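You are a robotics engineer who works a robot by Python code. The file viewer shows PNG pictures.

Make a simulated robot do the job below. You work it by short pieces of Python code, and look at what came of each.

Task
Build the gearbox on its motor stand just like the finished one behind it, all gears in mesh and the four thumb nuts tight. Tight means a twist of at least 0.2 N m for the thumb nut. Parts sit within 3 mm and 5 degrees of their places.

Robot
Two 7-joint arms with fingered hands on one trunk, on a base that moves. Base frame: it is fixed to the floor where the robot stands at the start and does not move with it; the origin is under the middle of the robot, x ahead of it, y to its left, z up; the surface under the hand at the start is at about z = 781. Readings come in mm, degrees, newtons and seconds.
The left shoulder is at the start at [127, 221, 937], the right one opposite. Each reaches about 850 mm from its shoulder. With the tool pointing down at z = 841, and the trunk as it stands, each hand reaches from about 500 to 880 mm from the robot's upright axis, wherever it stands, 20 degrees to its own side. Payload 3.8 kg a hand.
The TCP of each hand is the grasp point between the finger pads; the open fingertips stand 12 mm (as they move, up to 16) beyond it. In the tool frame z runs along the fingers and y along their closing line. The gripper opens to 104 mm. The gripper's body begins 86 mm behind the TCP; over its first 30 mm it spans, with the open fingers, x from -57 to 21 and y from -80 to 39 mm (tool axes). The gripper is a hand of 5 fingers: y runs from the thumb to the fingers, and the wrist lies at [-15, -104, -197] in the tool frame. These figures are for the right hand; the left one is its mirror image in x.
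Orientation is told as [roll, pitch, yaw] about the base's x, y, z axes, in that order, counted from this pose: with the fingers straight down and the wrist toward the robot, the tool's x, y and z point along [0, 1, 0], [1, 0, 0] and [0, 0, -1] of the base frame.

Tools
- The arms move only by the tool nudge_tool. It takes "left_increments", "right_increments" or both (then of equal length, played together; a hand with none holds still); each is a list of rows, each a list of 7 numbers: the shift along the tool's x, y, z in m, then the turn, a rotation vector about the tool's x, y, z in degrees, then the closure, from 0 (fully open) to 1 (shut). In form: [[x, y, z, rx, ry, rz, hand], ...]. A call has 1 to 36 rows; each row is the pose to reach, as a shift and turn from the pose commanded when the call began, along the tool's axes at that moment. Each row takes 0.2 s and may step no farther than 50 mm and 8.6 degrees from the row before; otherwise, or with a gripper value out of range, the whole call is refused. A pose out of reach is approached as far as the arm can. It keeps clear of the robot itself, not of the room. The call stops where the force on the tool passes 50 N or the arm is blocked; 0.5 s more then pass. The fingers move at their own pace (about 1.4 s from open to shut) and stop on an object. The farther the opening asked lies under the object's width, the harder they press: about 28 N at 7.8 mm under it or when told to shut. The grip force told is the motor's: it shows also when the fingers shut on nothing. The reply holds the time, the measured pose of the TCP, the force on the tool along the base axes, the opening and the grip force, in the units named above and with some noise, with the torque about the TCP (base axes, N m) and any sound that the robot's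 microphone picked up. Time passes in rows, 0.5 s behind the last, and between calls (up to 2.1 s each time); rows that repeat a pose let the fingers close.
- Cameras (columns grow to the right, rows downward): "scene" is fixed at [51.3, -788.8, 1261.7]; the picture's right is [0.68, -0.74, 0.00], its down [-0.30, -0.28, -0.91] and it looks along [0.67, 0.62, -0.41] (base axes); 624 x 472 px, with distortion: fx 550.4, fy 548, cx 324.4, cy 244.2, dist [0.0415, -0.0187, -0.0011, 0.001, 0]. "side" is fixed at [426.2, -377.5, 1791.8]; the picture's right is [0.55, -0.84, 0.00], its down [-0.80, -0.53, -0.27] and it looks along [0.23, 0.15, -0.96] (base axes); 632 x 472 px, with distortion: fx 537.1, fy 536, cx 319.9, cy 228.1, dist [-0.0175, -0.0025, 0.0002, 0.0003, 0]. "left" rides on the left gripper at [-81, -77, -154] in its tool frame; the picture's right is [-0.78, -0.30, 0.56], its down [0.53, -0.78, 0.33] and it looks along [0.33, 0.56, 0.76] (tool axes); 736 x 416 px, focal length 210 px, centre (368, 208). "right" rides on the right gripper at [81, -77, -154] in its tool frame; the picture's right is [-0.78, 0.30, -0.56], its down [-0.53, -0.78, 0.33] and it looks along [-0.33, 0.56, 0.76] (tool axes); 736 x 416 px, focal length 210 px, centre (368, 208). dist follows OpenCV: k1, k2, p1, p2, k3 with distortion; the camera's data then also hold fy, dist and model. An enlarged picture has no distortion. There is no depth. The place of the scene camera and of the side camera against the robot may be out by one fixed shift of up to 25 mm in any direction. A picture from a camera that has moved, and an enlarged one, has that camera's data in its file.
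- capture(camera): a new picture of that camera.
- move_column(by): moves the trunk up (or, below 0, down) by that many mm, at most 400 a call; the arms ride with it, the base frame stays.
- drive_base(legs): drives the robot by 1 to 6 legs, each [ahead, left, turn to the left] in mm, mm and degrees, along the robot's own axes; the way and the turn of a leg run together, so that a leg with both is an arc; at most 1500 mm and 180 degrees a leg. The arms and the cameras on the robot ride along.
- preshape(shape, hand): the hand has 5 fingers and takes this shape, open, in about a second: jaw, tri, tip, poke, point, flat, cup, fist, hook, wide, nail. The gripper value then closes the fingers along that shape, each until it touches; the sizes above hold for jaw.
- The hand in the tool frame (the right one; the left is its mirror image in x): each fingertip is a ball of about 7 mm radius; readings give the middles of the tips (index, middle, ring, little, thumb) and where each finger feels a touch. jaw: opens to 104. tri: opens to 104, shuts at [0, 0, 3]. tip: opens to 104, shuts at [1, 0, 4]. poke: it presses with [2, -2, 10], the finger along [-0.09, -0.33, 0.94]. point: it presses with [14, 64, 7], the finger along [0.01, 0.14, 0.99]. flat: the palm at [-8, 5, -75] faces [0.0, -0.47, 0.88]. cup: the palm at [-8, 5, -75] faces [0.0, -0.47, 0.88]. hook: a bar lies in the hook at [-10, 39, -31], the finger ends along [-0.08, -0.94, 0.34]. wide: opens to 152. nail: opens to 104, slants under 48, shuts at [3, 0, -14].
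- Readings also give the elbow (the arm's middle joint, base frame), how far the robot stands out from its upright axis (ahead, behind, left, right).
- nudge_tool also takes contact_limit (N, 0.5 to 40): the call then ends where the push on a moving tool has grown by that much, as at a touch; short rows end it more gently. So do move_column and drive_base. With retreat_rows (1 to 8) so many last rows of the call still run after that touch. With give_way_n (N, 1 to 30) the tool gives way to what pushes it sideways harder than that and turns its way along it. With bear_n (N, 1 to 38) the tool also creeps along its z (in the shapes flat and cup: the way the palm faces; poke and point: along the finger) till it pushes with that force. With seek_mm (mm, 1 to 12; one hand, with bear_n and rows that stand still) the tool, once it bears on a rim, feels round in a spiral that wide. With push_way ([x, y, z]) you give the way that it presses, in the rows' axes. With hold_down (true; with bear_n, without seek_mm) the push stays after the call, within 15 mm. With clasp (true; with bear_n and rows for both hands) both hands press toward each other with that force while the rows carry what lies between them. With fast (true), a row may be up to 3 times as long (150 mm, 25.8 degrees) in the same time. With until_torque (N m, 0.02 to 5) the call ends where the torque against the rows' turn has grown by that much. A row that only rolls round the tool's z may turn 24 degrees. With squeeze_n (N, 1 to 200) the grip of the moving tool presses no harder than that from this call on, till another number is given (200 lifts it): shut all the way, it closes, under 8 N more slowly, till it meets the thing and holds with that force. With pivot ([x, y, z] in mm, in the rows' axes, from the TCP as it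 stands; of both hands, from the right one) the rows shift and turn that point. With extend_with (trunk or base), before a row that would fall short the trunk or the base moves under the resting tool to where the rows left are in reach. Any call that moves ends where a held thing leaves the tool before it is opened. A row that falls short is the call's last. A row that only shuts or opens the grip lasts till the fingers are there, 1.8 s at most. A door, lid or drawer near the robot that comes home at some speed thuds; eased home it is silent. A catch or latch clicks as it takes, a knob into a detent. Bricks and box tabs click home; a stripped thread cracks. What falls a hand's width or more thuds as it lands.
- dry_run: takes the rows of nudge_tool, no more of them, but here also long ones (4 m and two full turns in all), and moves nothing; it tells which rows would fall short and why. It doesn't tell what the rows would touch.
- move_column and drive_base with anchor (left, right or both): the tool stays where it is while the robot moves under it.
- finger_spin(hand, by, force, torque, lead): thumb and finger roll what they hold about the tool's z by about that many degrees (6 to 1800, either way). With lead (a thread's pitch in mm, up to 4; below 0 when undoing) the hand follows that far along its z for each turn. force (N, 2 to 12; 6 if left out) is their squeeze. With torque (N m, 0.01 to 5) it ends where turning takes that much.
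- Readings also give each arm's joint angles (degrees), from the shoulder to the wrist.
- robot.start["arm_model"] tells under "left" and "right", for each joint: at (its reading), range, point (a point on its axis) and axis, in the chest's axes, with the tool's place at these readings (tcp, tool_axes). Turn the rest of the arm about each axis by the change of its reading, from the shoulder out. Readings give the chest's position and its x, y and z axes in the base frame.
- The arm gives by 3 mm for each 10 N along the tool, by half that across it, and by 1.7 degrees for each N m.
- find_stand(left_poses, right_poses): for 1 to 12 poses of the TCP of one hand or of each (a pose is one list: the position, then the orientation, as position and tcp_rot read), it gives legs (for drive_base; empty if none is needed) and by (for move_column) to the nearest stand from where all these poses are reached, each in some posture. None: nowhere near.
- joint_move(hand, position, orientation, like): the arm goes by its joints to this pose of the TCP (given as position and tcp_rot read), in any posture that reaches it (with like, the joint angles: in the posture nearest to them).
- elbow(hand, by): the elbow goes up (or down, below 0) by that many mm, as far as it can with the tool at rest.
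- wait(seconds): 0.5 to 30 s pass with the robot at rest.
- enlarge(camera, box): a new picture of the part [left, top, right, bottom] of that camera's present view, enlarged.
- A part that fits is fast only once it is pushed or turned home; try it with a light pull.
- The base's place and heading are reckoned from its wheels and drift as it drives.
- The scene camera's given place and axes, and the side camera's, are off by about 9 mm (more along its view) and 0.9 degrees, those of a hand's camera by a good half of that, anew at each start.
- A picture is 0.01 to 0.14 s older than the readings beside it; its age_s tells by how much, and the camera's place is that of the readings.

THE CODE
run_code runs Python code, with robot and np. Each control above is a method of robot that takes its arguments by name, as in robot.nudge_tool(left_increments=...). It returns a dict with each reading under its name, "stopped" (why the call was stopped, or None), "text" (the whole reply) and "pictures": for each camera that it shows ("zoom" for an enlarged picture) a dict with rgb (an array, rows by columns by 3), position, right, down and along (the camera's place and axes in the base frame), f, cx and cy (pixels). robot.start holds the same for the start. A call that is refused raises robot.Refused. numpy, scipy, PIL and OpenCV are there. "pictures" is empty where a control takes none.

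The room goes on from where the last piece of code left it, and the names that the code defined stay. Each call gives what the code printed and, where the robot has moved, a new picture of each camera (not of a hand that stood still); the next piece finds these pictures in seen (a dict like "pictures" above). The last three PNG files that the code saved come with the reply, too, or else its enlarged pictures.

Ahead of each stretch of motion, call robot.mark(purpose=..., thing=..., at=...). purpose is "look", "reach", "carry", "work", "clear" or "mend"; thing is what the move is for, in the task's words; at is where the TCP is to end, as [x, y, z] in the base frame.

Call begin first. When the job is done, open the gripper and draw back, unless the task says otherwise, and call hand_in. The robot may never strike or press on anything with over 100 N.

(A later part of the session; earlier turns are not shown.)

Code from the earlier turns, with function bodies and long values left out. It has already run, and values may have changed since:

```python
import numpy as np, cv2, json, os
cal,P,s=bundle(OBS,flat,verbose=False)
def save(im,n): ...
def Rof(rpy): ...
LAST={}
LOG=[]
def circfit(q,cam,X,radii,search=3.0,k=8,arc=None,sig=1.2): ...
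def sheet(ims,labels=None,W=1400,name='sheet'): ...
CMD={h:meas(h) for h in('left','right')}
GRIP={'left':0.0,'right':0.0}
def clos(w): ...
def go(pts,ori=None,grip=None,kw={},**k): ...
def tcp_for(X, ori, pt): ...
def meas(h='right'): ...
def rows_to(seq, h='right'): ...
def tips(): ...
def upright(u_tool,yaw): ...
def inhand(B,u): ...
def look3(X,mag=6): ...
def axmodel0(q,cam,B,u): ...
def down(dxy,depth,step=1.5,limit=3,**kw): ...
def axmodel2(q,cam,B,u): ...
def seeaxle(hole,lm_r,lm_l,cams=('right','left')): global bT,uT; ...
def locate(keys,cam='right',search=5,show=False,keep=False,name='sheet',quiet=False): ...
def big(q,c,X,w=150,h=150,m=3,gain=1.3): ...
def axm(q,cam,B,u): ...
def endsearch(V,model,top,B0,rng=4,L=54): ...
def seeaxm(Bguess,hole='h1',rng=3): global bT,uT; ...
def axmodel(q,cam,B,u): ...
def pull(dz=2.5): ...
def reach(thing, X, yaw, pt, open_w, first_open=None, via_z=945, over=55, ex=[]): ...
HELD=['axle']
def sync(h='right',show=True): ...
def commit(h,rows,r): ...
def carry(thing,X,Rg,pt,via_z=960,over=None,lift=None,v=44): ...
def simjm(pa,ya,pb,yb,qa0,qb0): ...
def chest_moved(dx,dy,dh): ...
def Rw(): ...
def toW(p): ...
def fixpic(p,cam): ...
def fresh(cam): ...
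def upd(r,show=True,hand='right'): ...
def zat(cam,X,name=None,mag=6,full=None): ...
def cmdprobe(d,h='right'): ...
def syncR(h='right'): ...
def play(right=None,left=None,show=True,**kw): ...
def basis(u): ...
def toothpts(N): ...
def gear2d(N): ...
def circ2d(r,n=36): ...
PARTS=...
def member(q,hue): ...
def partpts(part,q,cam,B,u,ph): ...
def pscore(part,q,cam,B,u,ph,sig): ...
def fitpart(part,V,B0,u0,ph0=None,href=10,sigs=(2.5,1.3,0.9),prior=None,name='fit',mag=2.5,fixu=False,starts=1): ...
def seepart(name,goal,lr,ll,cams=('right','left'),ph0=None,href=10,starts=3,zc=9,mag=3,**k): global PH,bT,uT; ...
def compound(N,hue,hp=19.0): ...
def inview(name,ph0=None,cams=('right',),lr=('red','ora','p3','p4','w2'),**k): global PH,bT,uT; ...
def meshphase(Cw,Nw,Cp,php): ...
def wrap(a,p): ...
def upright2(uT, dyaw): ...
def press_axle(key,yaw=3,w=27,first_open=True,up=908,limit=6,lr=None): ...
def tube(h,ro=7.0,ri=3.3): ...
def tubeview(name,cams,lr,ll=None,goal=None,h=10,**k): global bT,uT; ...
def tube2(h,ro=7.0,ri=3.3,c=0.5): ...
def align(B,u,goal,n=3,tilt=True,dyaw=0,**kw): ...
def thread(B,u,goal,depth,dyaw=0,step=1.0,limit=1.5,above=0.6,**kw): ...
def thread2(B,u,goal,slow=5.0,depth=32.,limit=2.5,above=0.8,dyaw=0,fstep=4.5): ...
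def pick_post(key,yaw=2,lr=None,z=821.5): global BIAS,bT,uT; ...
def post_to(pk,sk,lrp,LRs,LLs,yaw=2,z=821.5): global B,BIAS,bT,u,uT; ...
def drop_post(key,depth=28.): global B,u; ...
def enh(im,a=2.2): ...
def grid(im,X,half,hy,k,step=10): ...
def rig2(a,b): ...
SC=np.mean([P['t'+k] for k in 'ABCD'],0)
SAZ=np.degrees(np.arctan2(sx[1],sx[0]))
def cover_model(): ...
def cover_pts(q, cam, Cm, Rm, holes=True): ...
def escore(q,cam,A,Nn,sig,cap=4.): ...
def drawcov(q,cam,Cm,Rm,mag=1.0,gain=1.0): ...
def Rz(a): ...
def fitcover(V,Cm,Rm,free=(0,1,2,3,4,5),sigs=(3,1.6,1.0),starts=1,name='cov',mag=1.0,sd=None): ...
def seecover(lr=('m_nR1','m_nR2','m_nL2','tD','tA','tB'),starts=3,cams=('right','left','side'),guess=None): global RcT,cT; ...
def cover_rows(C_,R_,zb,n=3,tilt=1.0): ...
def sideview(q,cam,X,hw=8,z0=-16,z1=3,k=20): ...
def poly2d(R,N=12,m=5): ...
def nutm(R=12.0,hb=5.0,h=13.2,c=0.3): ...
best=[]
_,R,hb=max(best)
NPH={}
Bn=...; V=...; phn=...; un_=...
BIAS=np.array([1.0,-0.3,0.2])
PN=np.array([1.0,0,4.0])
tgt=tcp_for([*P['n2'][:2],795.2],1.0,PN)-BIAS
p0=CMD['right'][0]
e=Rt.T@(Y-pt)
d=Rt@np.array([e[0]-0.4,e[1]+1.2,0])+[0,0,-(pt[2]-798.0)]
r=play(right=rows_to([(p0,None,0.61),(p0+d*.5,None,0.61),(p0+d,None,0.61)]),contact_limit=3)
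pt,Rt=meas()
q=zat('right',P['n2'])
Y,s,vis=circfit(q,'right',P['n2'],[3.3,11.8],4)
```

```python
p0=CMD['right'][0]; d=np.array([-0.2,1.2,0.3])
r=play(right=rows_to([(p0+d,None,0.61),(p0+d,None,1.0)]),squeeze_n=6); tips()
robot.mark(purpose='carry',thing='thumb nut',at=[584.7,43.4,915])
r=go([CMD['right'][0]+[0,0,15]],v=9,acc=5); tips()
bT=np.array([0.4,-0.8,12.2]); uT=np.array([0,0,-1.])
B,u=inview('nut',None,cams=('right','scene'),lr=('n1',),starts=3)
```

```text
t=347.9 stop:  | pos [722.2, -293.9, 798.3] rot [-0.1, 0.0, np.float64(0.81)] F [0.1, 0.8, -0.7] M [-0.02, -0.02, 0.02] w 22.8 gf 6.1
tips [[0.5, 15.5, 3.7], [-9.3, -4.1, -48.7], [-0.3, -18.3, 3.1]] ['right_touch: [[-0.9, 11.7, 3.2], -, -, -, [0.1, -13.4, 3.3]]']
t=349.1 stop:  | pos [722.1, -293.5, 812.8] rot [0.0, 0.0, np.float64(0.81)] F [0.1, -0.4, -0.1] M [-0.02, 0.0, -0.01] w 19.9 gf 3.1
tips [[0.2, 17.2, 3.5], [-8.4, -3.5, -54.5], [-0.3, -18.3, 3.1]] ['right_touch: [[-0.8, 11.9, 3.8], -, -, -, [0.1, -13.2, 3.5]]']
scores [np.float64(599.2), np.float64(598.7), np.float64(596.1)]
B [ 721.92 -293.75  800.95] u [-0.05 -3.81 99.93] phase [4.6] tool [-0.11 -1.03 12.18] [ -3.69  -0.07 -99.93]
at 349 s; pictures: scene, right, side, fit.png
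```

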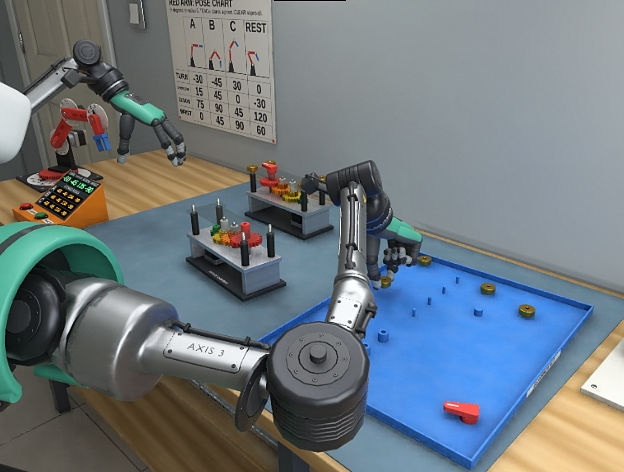

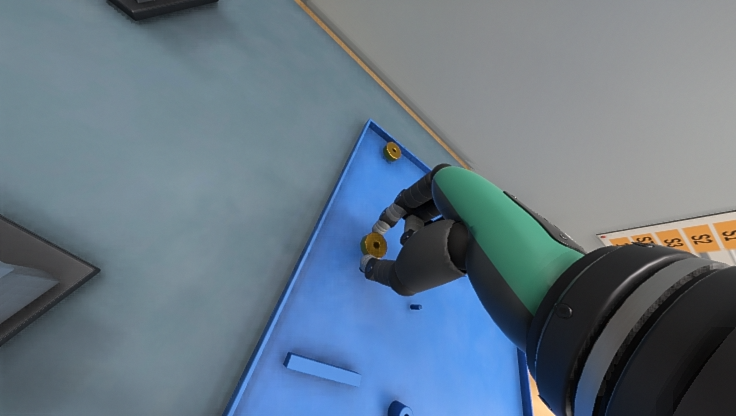

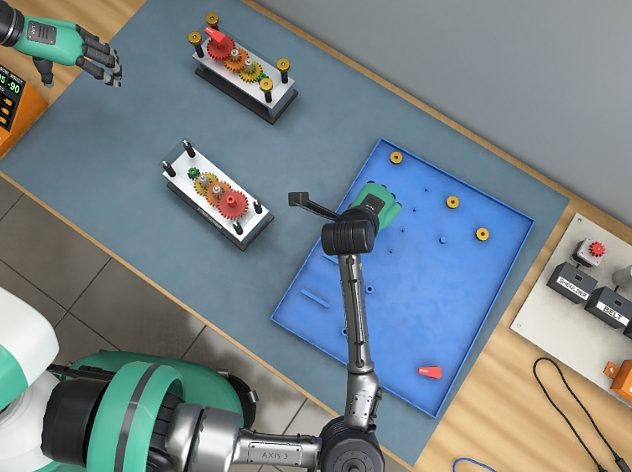

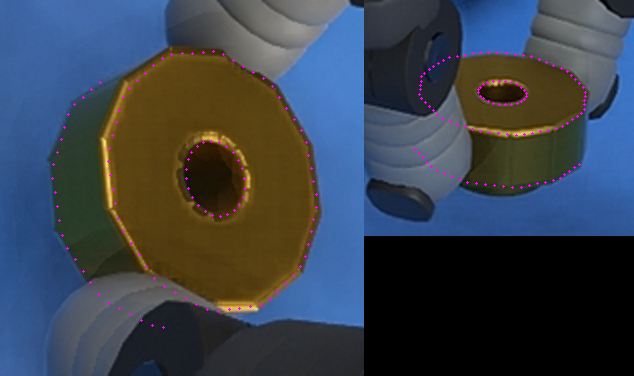

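```python
def nutfit(V,B0,u0,**k):
    best=None
    for ph in(0,10,20):
        B_,u_,p_=fitpart(PARTS['nut'],V,B0,u0,[ph],mag=3,href=9,**k); s=sum(pscore(PARTS['nut'],q,c,B_,u_,p_,0.9) for q,c in V)
        if best is None or s>best[0]: best=(s,B_,u_,p_)
    return fitpart(PARTS['nut'],V,best[1],best[2],best[3],mag=3,href=9,sigs=(0.9,),**k)
def seenut(key,lr,cams=('right','left'),guess=None,**k):
    global bT,uT
    locate(lr,search=3)
    for c in cams:
        if c=='left': locate([x for x in('n1','m_nR1','m_nR2','tA','tB','tC','x1') if x!=key and x in OKL],cam='left',search=3,quiet=True)
        elif c!='right': fresh(c)
    pt,Rt=meas(); B0,u0=guess or (pt+Rt@bT,Rt@uT); V=[(zat(c,B0+u0*9),c) for c in cams]
    B_,u_,p_=nutfit(V,B0,u0,**k); bT,uT=inhand(B_,u_)
    print('nut bottom minus stud tip',B_-P[key],'top z %.2f'%(B_[2]+13),'u',u_*100,'phase %.1f'%p_[0],'tool',bT,uT*100); return B_,u_
OKL={'n1','m_nR1','m_nR2','tA','tB','tC','x1'}
BIAS=np.array([0.9,0.1,0.1])
r=carry('thumb nut',P['tB']+[0,0,2.5],Rof([0,0,-3]),bT,via_z=948,lift=900,v=42)
B,u=seenut('tB',['tA','tC','tD','m_nR1','m_nR2','m_nL2'])
```

```text
t=352.7 stop:  | pos [585.0, 44.0, 917.8] rot [-0.3, 0.0, np.float64(-2.79)] F [0.2, -0.1, 0.2] M [-0.01, 0.03, -0.03] w 19.7 gf 2.6
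tips [[0.9, 17.0, 3.6], [-8.4, -3.5, -54.5], [-0.3, -18.3, 3.1]] ['right_touch: [[-1.6, 12.4, 4.2], -, -, -, [-0.9, -13.3, 3.0]]']
right corr [-0.47 -0.08  0.4   0.02 -0.11 -0.04] n 5 dropped ['tC'] rms 0.44 | true [586.11  43.82 916.31] [-0.18 -0.05 -2.88] minus cmd [ 1.29  0.41 -0.18]
nut bottom minus stud tip [ 0.04 -0.96  2.19] top z 917.10 u [ 4.93  4.34 99.78] phase 24.0 tool [-1.36 -1.32 12.21] [  4.28   4.79 -99.79]
at 353 s; pictures: scene, right, side, fit.png
```

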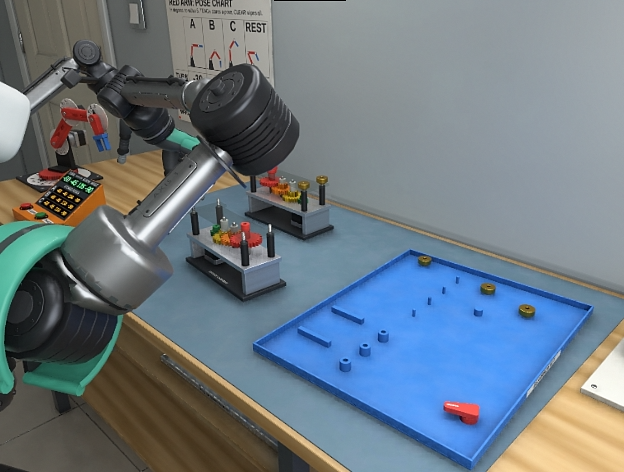

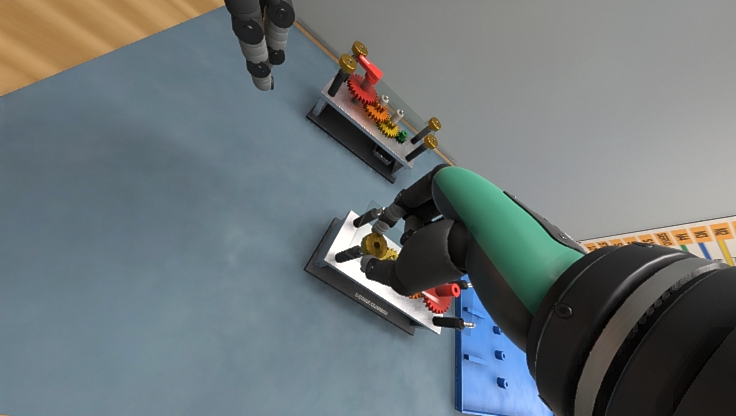

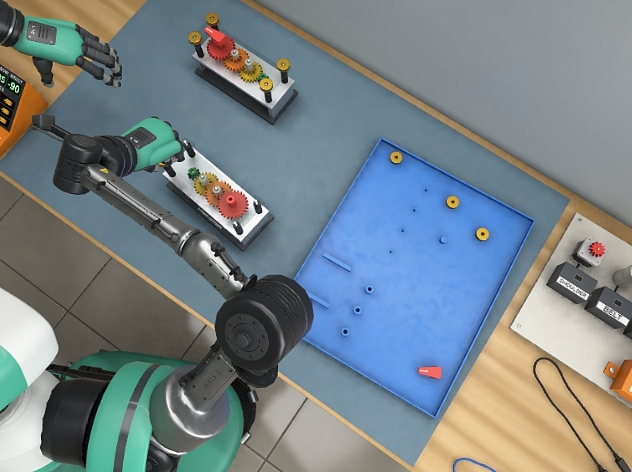

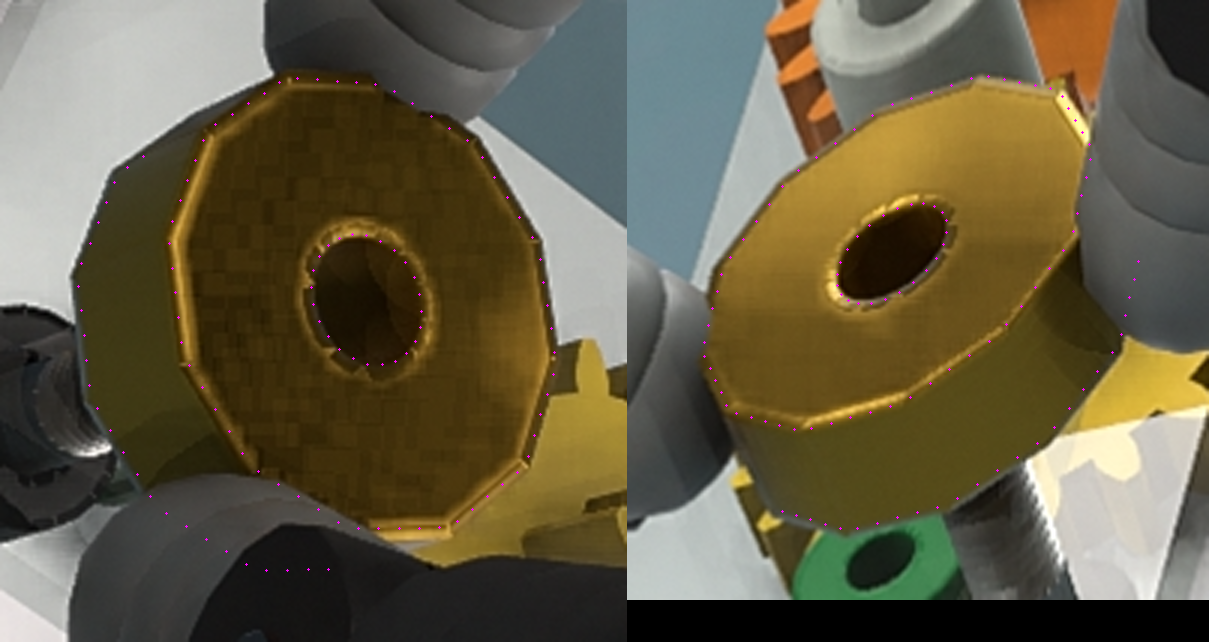

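```python
robot.mark(purpose='work',thing='thumb nut',at=(CMD['right'][0]-[0,0,14]).tolist())
r=thread(B,u*[.35,.25,1],P['tB'],5.0,step=0.8,limit=2.5,above=0.8)
B,u=seenut('tB',['tA','tC','tD','m_nR1','m_nR2','m_nL2'])
```

```text
t=355.0 stop:  | pos [585.8, 44.3, 909.7] rot [0.6, -0.9, np.float64(-2.69)] F [0.2, 0.0, -0.7] M [0.0, 0.01, 0.03] w 20.3 gf 3.0
went down 7.15363599173395 of 7.1892390572982094
tips [[0.9, 17.0, 3.6], [-7.9, -3.6, -54.4], [-0.3, -18.3, 3.1]] ['right_touch: [[-0.6, 11.7, 4.2], -, -, -, [0.1, -12.9, 3.4]]']
right corr [ 0.08 -0.25  0.57  0.06 -0.06 -0.01] n 5 dropped ['tC'] rms 0.45 | true [586.15  44.07 909.04] [ 0.65 -0.92 -2.87] minus cmd [ 1.58 -0.16 -0.29]
nut bottom minus stud tip [ 0.29 -0.02 -4.79] top z 910.12 u [ 1.54  2.37 99.96] phase 28.7 tool [-0.83 -1.33 11.89] [  3.57   3.03 -99.89]
at 355 s; pictures: scene, right, side, fit.png
```

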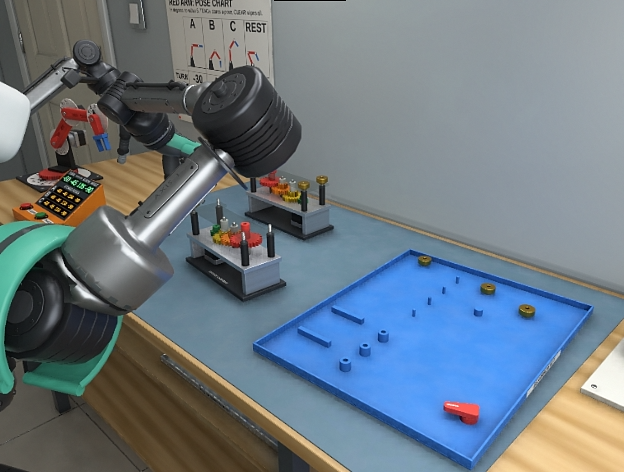

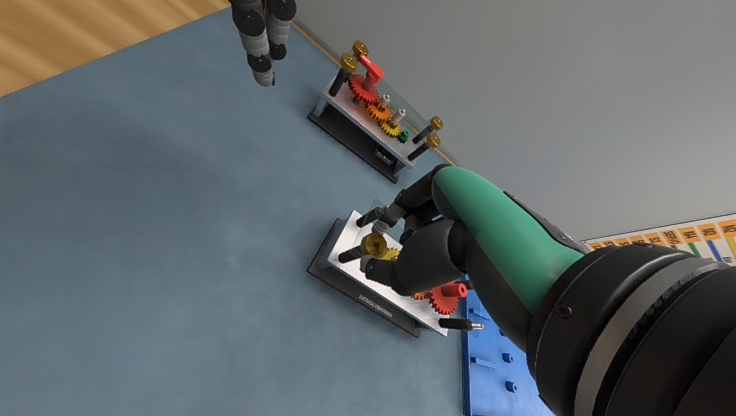

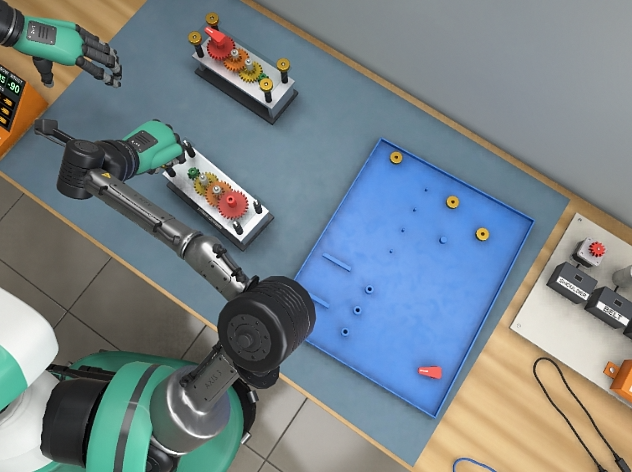

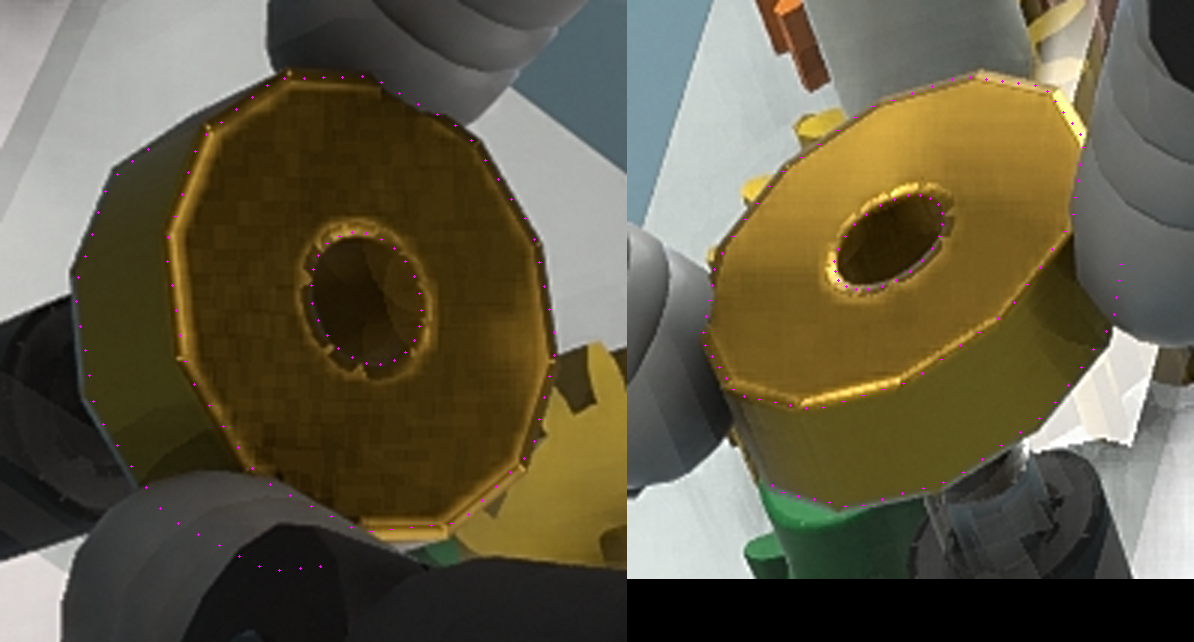

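```python
z0=CMD['right'][0][2]
r=down([-0.3,0],7.5,step=0.8,limit=2.5); tips(); print('went down',z0-CMD['right'][0][2])
B,u=seenut('tB',['tA','tC','tD','m_nR1','m_nR2','m_nL2'])
```

```text
t=357.0 stop: stopped in row 8 (right hand): the force on the tool changed by as muc | pos [586.0, 43.8, 906.2] rot [0.6, -0.9, np.float64(-2.69)] F [-0.8, 0.2, 0.5] M [0.01, -0.02, -0.03] w 21.0 gf 3.1
   sync [584.31  44.18 905.08] moved [ 0.04 -0.05 -1.82]
tips [[0.9, 17.0, 3.6], [-7.9, -3.6, -54.4], [1.3, -19.0, 2.7]] ['right_touch: [[-0.9, 12.8, 4.2], -, -, -, [0.5, -13.7, 3.2]]']
went down 4.2530969158430025
right corr [ 0.09 -0.19 -1.63  0.06 -0.03 -0.02] n 5 dropped ['tC'] rms 0.75 | true [585.51  43.93 905.91] [ 0.67 -0.85 -2.83] minus cmd [ 1.21 -0.25  0.83]
nut bottom minus stud tip [ 0.15  0.04 -7.94] top z 906.97 u [-0.95  2.72 99.96] phase 28.4 tool [-0.62 -0.83 11.92] [  3.83   0.41 -99.93]
at 357 s; pictures: scene, right, side, fit.png
```

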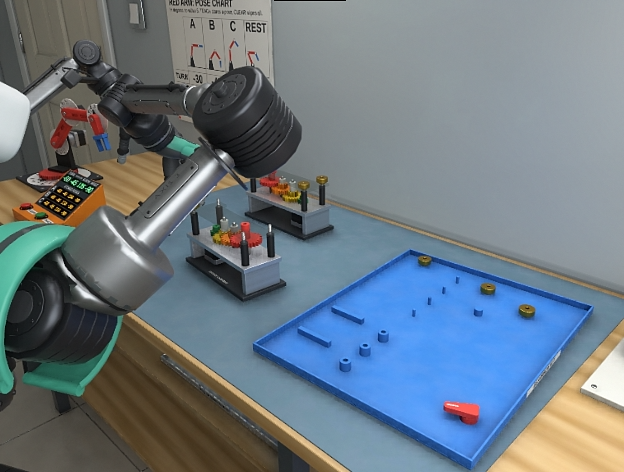

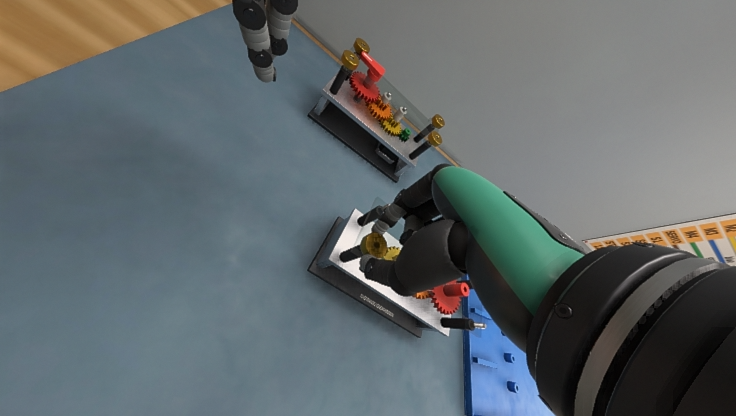

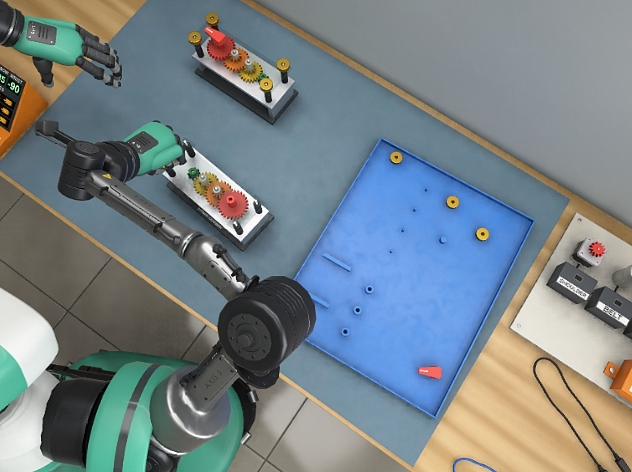

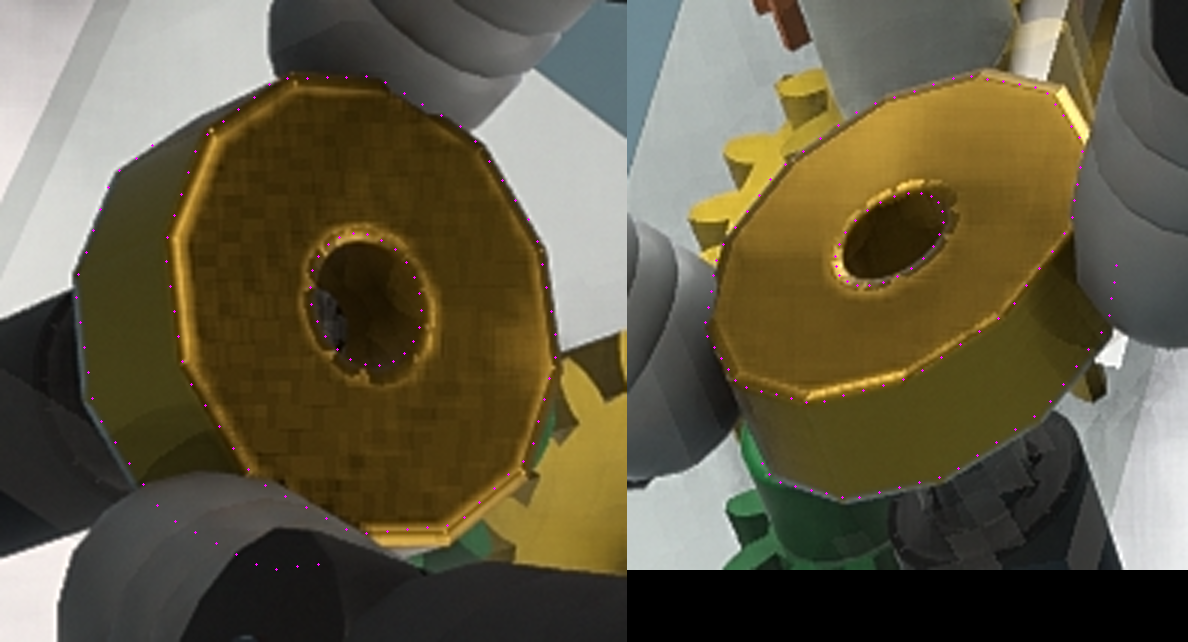

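```python
def spin(**k):
    r=upd(robot.finger_spin(hand='right',**k)); LOG.append(r['text'])
    extra=[l for l in r['text'].split('\n') if not any(l.startswith(x) for x in('clock','left_','right_','trunk travel','robot x','stands out','chest ','right joints allow','left joints allow'))]
    print('   >>',' | '.join(extra)); tips(); fresh('right'); syncR(); sync(); GRIP['right']=clos(r['right_gripper_width']); return r
r=spin(by=360,force=6,lead=1.0,torque=0.3)
B,u=seenut('tB',['tA','tC','tD','m_nR1','m_nR2','m_nL2'],guess=(P['tB']-[0,0,8.7],np.array([0,0,1.])))
```

```text
t=377.5 stop:  | pos [584.9, 44.5, 905.4] rot [0.6, -0.9, np.float64(-2.69)] F [-0.1, -0.5, -1.0] M [0.0, 0.02, 0.01] w 25.7 gf 0.0
   >> fingers rolled: 362.0 | strokes: 10
tips [[8.2, 19.5, 4.2], [-8.3, -3.3, -46.6], [-8.4, -21.4, 3.4]] []
   syncR [ 0.71 -0.94 -3.  ] [1. 1. 1.]
   sync [584.74  44.15 904.15] moved [ 0.43 -0.03 -0.93]
right corr [ 0.6   0.01 -0.86  0.09 -0.01 -0.03] n 4 dropped ['tA', 'tC'] rms 0.33 | true [585.61  44.2  904.88] [ 0.74 -0.79 -2.93] minus cmd [0.88 0.05 0.74]
nut bottom minus stud tip [-0.02 -0.03 -9.44] top z 905.47 u [-0.89  1.28 99.99] phase 5.3 tool [-1.   -1.07 12.39] [  2.52   0.42 -99.97]
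at 378 s; pictures: scene, right, side, fit.png
```

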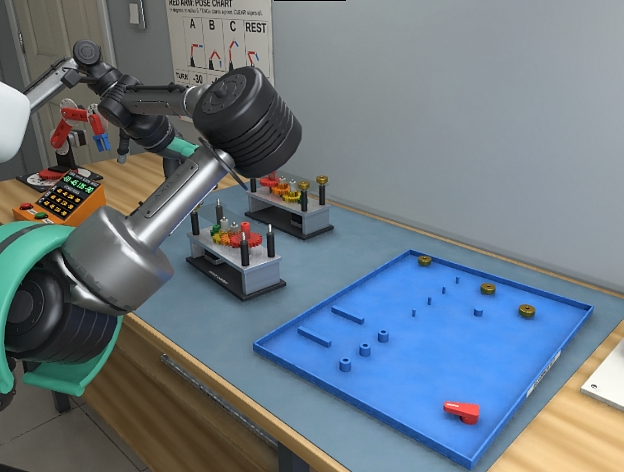

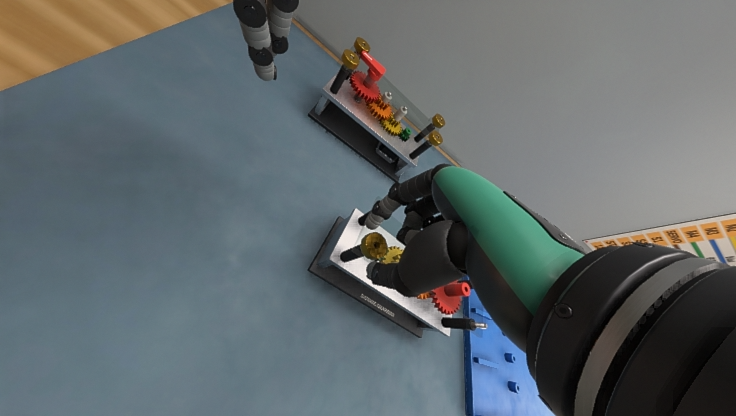

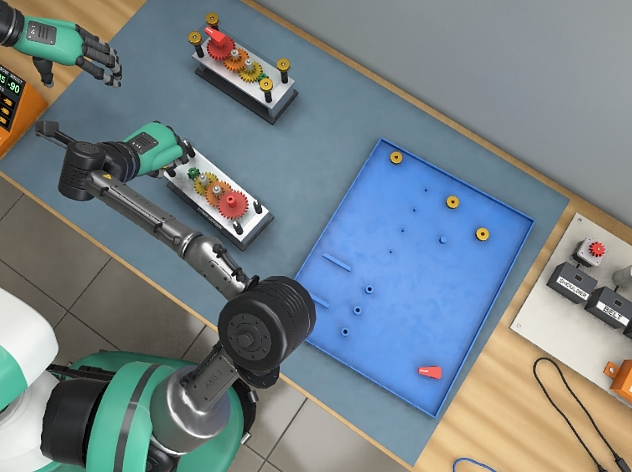

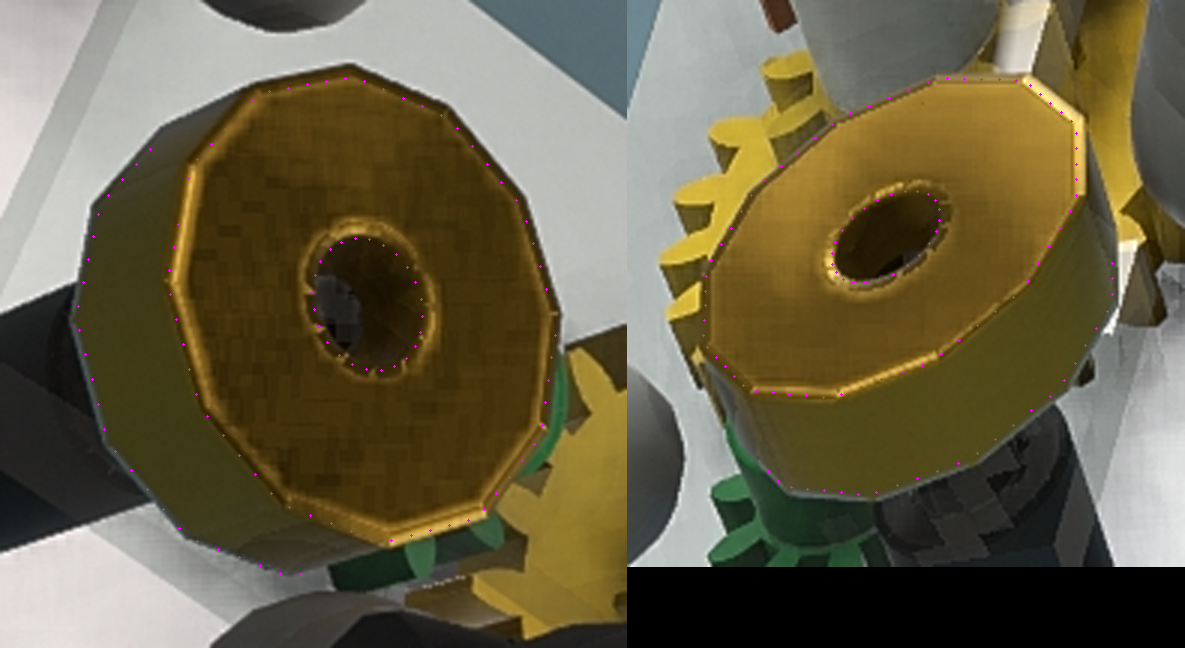

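```python
r=spin(by=1080,force=6,lead=1.25,torque=0.3)
B,u=seenut('tB',['tA','tC','tD','m_nR1','m_nR2','m_nL2'],guess=(P['tB']-[0,0,11.7],np.array([0,0,1.])))
```

```text
t=448.4 stop: it turns too hard, or the strokes slip, at about 0.19 N m | pos [594.4, 21.5, 898.7] rot [1.0, -1.4, np.float64(-25.79)] F [-1.4, -3.2, 6.5] M [-0.14, -0.17, -0.05] w 34.8 gf 0.1
   >> heard: pop | fingers rolled: 942.0 | strokes: 22 | stopped: it turns too hard, or the strokes slip, at about 0.19 N m
tips [[0.5, 23.9, 4.6], [-7.7, -2.4, -46.6], [-1.5, -25.2, 3.2]] ['right_mean force: [-1.74, -1.15, 6.57]']
   syncR [  0.85  -1.21 -25.91] [1. 1. 1.]
   sync [594.4   22.05 896.36] moved [  9.66 -22.1   -7.79]
right corr [-0.27 -0.66 -0.17 -0.04  0.05 -0.05] n 3 dropped ['tA', 'tC'] rms 0.26 | true [594.9   21.44 899.75] [  1.08  -1.4  -25.96] minus cmd [ 0.51 -0.61  3.39]
nut bottom minus stud tip [ -0.21   2.23 -10.92] top z 903.99 u [-3.47 -3.21 99.89] phase 26.6 tool [ 17.07 -20.19   8.6 ] [ -2.51   0.72 -99.97]
at 448 s; pictures: scene, right, side, fit.png
```

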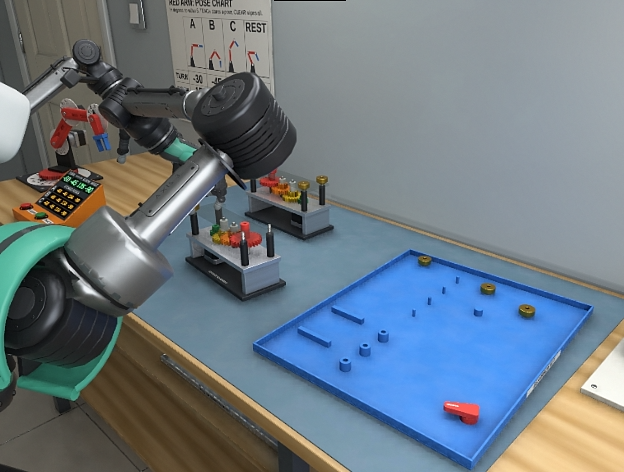

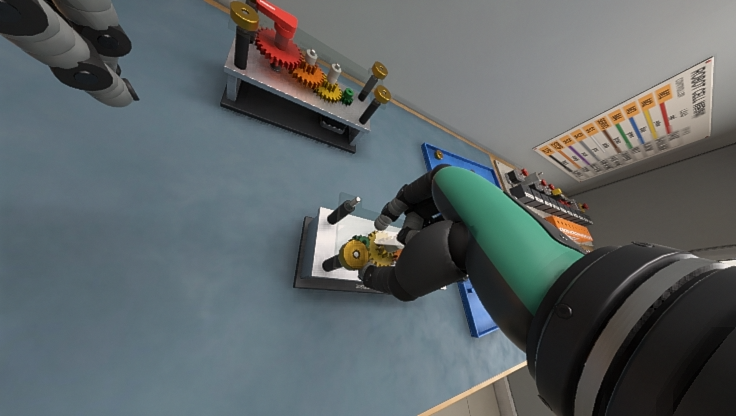

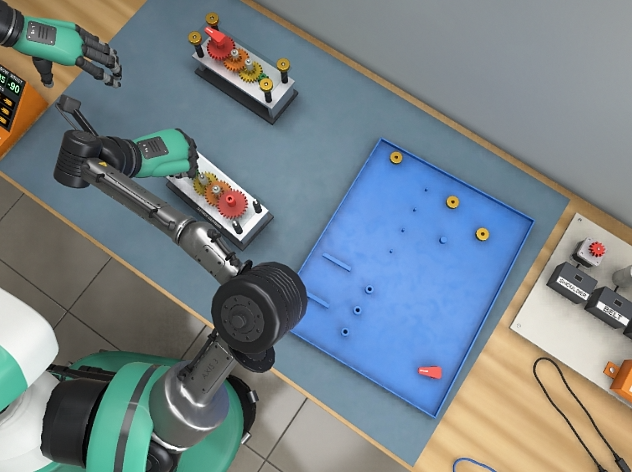

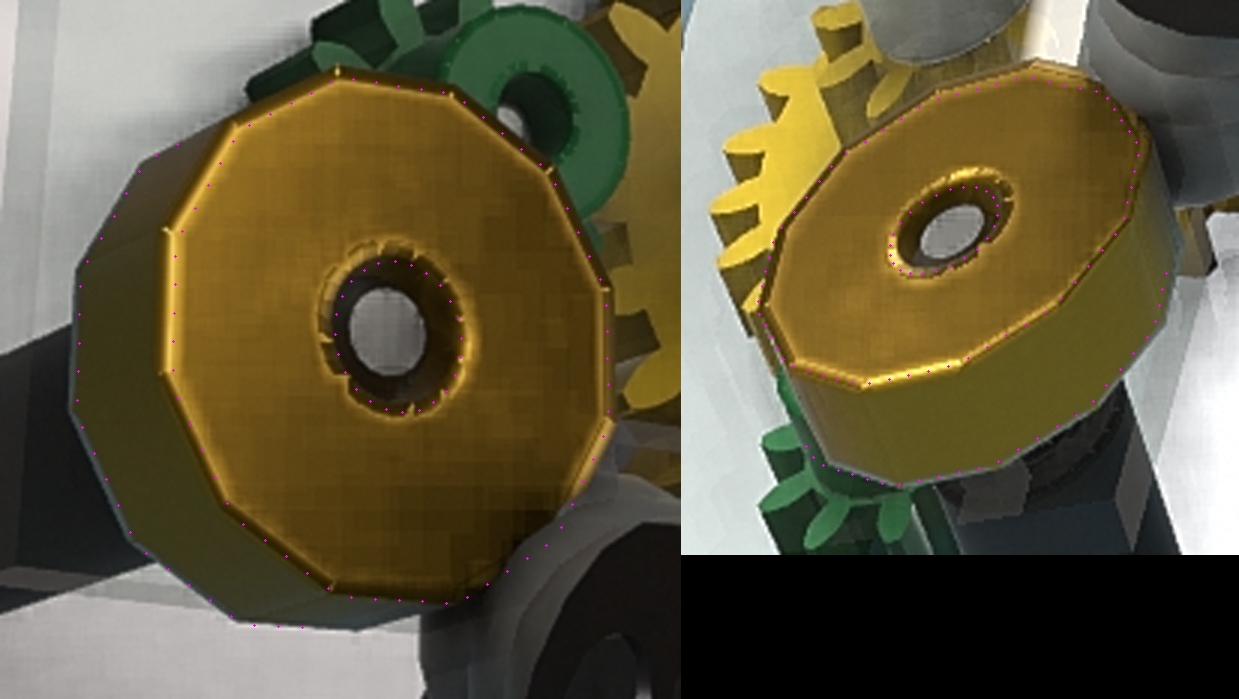

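```python
print(LOG[-1])
for c in('scene','side','left'): fresh(c)
locate(['n1','m_nR1','m_nR2','m_nL2'],cam='left',search=3); locate(['n1','m_nR1','m_nR2','m_nL2','m_nL1'],search=3)
for k in('tA','tC','tD'):
    for c in('side','left','scene','right'):
        try:
            q=zat(c,P[k]); Y,s,vis=circfit(q,c,P[k],[2.0],4); print(k,c,(Y-P[k])[:2],round(s,2))
        except Exception as e: print(k,c,e)
a=zat('scene',SC-[0,0,30],mag=4.5)['rgb']; b=zat('left',SC-[0,0,20],mag=3.5)['rgb']; c_=zat('side',SC-[0,20,20],mag=5)['rgb']; d_=zat('right',P['tB']+[10,-25,-15],mag=3)['rgb']
sheet([a,b,c_,d_],name='t1',W=1500)
```

```text
clock: 448.4
left_position: [617.5, 241.1, 940.3]
left_tcp_rot: [-0.2, 0.0, -54.3]
left_force: [0.2, -0.6, 0.5]
left_mean force: [-0.08, 0.1, 0.14]
left_moment: [-0.04, 0.03, 0.0]
left_gripper_width: 103.6
left_gripper_force: 0.0
left_shape: jaw
left_fingertips: [[-6.1, 58.1, 2.8], [10.5, 58.8, 4.0], [28.9, 60.0, -1.1], [43.1, 56.5, -19.5], [0.5, -58.6, 2.5]]
left_joint angles: [117.7, 13.0, -50.5, 50.6, 91.3, -95.0, -39.1]
left_elbow: [286.9, 340.0, 971.2]
right_position: [594.4, 23.4, 898.7]
right_tcp_rot: [1.0, -1.4, -25.6]
right_force: [-1.4, -3.2, 6.5]
right_mean force: [-1.74, -1.15, 6.57]
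right_moment: [-0.14, -0.17, -0.05]
right_gripper_width: 34.8
right_gripper_force: 0.1
right_shape: tip
right_fingertips: [[0.5, 23.9, 4.6], [-7.7, -2.4, -46.6], [-24.4, -7.0, -55.4], [-36.3, -8.5, -62.8], [-1.5, -25.2, 3.2]]
right_joint angles: [-20.4, 145.3, 66.6, 108.8, 90.6, -99.8, 114.4]
right_elbow: [462.4, -274.4, 1108.1]
trunk travel left (down, up): [-51.0, 406.0]
robot x, y, heading: [21.9, -77.0, 25.0]
stands out: [741.0, 360.0, 344.0, 436.0]
chest position: [103.5, -38.1, 953.4]
chest axes: [[0.8244, 0.3865, -0.4135], [-0.4245, 0.9054, 0.0001], [0.3744, 0.1755, 0.9105]]
heard: pop
fingers rolled: 942.0
strokes: 22
stopped: it turns too hard, or the strokes slip, at about 0.19 N m
left corr [-0.05 -0.16  0.01  0.02 -0.   -0.  ] n 3 dropped ['m_nL2'] rms 0.13
right corr [-0.38 -0.62 -0.05  0.04  0.03 -0.07] n 3 dropped ['m_nL1'] rms 0.32 | true [594.79  21.66 899.76] [  1.16  -1.38 -25.99] minus cmd [ 0.4  -0.39  3.39]
tA side [-0.3 -3.9] 1.89
tA left [-0.27  1.3 ] 6.34
tA scene [-4.07 -1.19] 2.34
tA right [0.12 1.46] 8.03
tC side [0.22 1.35] 8.36
tC left [4.   0.86] 1.64
tC scene [0.69 1.97] 5.3
tC right [-2.72  1.91] 2.06
tD side [0.16 1.42] 8.74
tD left [-4. -4.] 0.55
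tD scene [0.63 2.34] 5.01
tD right [0.6  2.94] 0.81
at 448 s; pictures: t1.png
```

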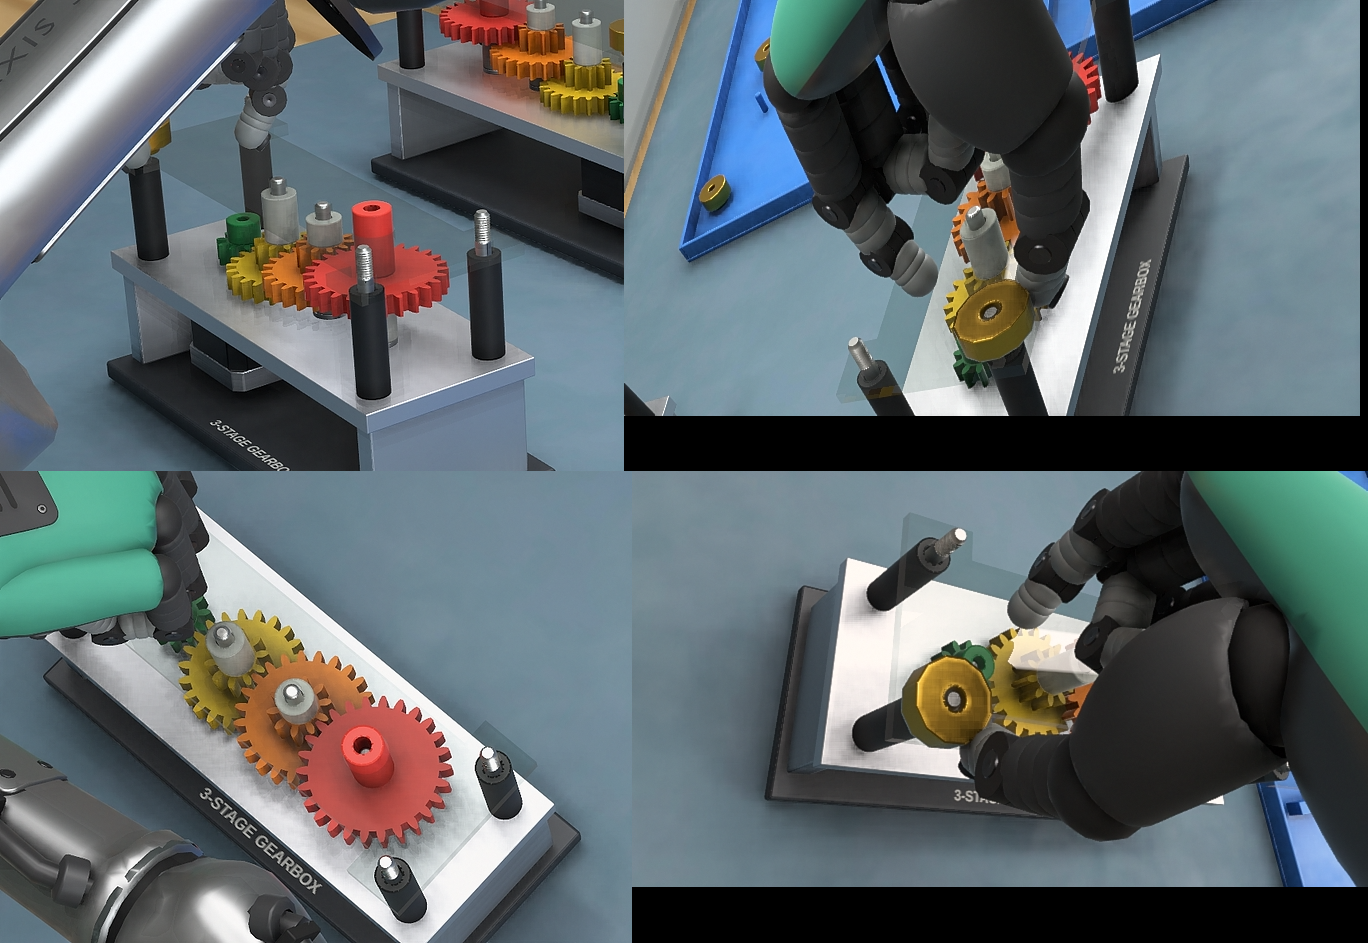

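```python
STAND=['cA','cB','cC','cD','h1','h2','h3','mt','tA','tB','tC','tD','x1','x2','x3','rt']
def shift_stand(d,ang=0):
    global SC,SAZ
    for k in STAND: P[k]=SC+Rz(ang)@(P[k]-SC)+[d[0],d[1],0]
    SC=SC+[d[0],d[1],0]; SAZ+=ang
shift_stand([0.1,1.4],0.08)
GRIP['right']=0.66; p0=CMD['right'][0]
robot.mark(purpose='mend',thing='axles under the cover',at=[602,-22,925])
r=go([p0+[-0.5,-1.5,10],[600,0,935]],Rof([0,0,-5]),0.62,blend=6,v=20,acc=7,ospan=(.35,1)); tips()
r=upd(robot.preshape(shape='poke',hand='right')); LOG.append(r['text']); GRIP['right']=0.0; sync(); print(LAST['right_fingertips'])
locate(['m_nR1','m_nR2','m_nL2','tA','tD','n1'],search=3); locate(['n1','m_nR1','m_nR2','tA','tC'],cam='left',search=3); fresh('scene'); fresh('side')
pt,Rt=meas(); F=pt+Rt@[2,-2,5]; look3(F)
B,u=seenut('tB',['tA','tD','m_nR1','m_nR2','m_nL2'],guess=(P['tB']-[0,0,11.7],np.array([0,0,1.])),fixu=True)
```

```text
t=450.3 stop:  | pos [599.5, 1.0, 936.3] rot [0.0, -0.1, np.float64(-4.99)] F [-0.4, -0.5, -0.4] M [-0.02, -0.01, 0.03] w 39.6 gf 0.0
tips [[0.2, 27.3, 4.2], [-8.9, -3.3, -47.2], [0.1, -27.6, 3.0]] []
t=451.9 stop:  | pos [599.5, 1.1, 936.1] rot [0.0, -0.1, np.float64(-5.09)] F [-0.2, 0.2, -0.1] M [-0.06, -0.01, 0.01] w 0.3 gf 0.0
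   sync [600.33   0.32 935.14] moved [0.33 0.32 0.14]
[[2.2, 1.8, 2.9], [-8.7, -3.0, -44.2], [-25.6, -6.5, -49.9], [-39.5, -8.6, -55.6], [13.6, 2.0, -37.5]]
right corr [-0.36  1.23 -0.43  0.11 -0.   -0.07] n 5 dropped ['n1'] rms 0.36 | true [600.8   0.4 935.4] [ 0.15 -0.1  -5.14] minus cmd [0.47 0.08 0.26]
left corr [-0.5   0.05 -0.57  0.06  0.03 -0.02] n 4 dropped [] rms 0.22
right corr [-0.36  1.23 -0.43  0.11 -0.   -0.07] n 5 dropped [] rms 0.36 | true [600.8    0.39 935.4 ] [ 0.15 -0.1  -5.14] minus cmd [0.47 0.08 0.26]
nut bottom minus stud tip [ -0.08  -0.14 -12.39] top z 902.51 u [  0.   0. 100.] phase 29.2 tool [ 42.55 -20.19  45.96] [   0.26    0.17 -100.  ]
at 452 s; pictures: scene, right, side, look.png, fit.png
```

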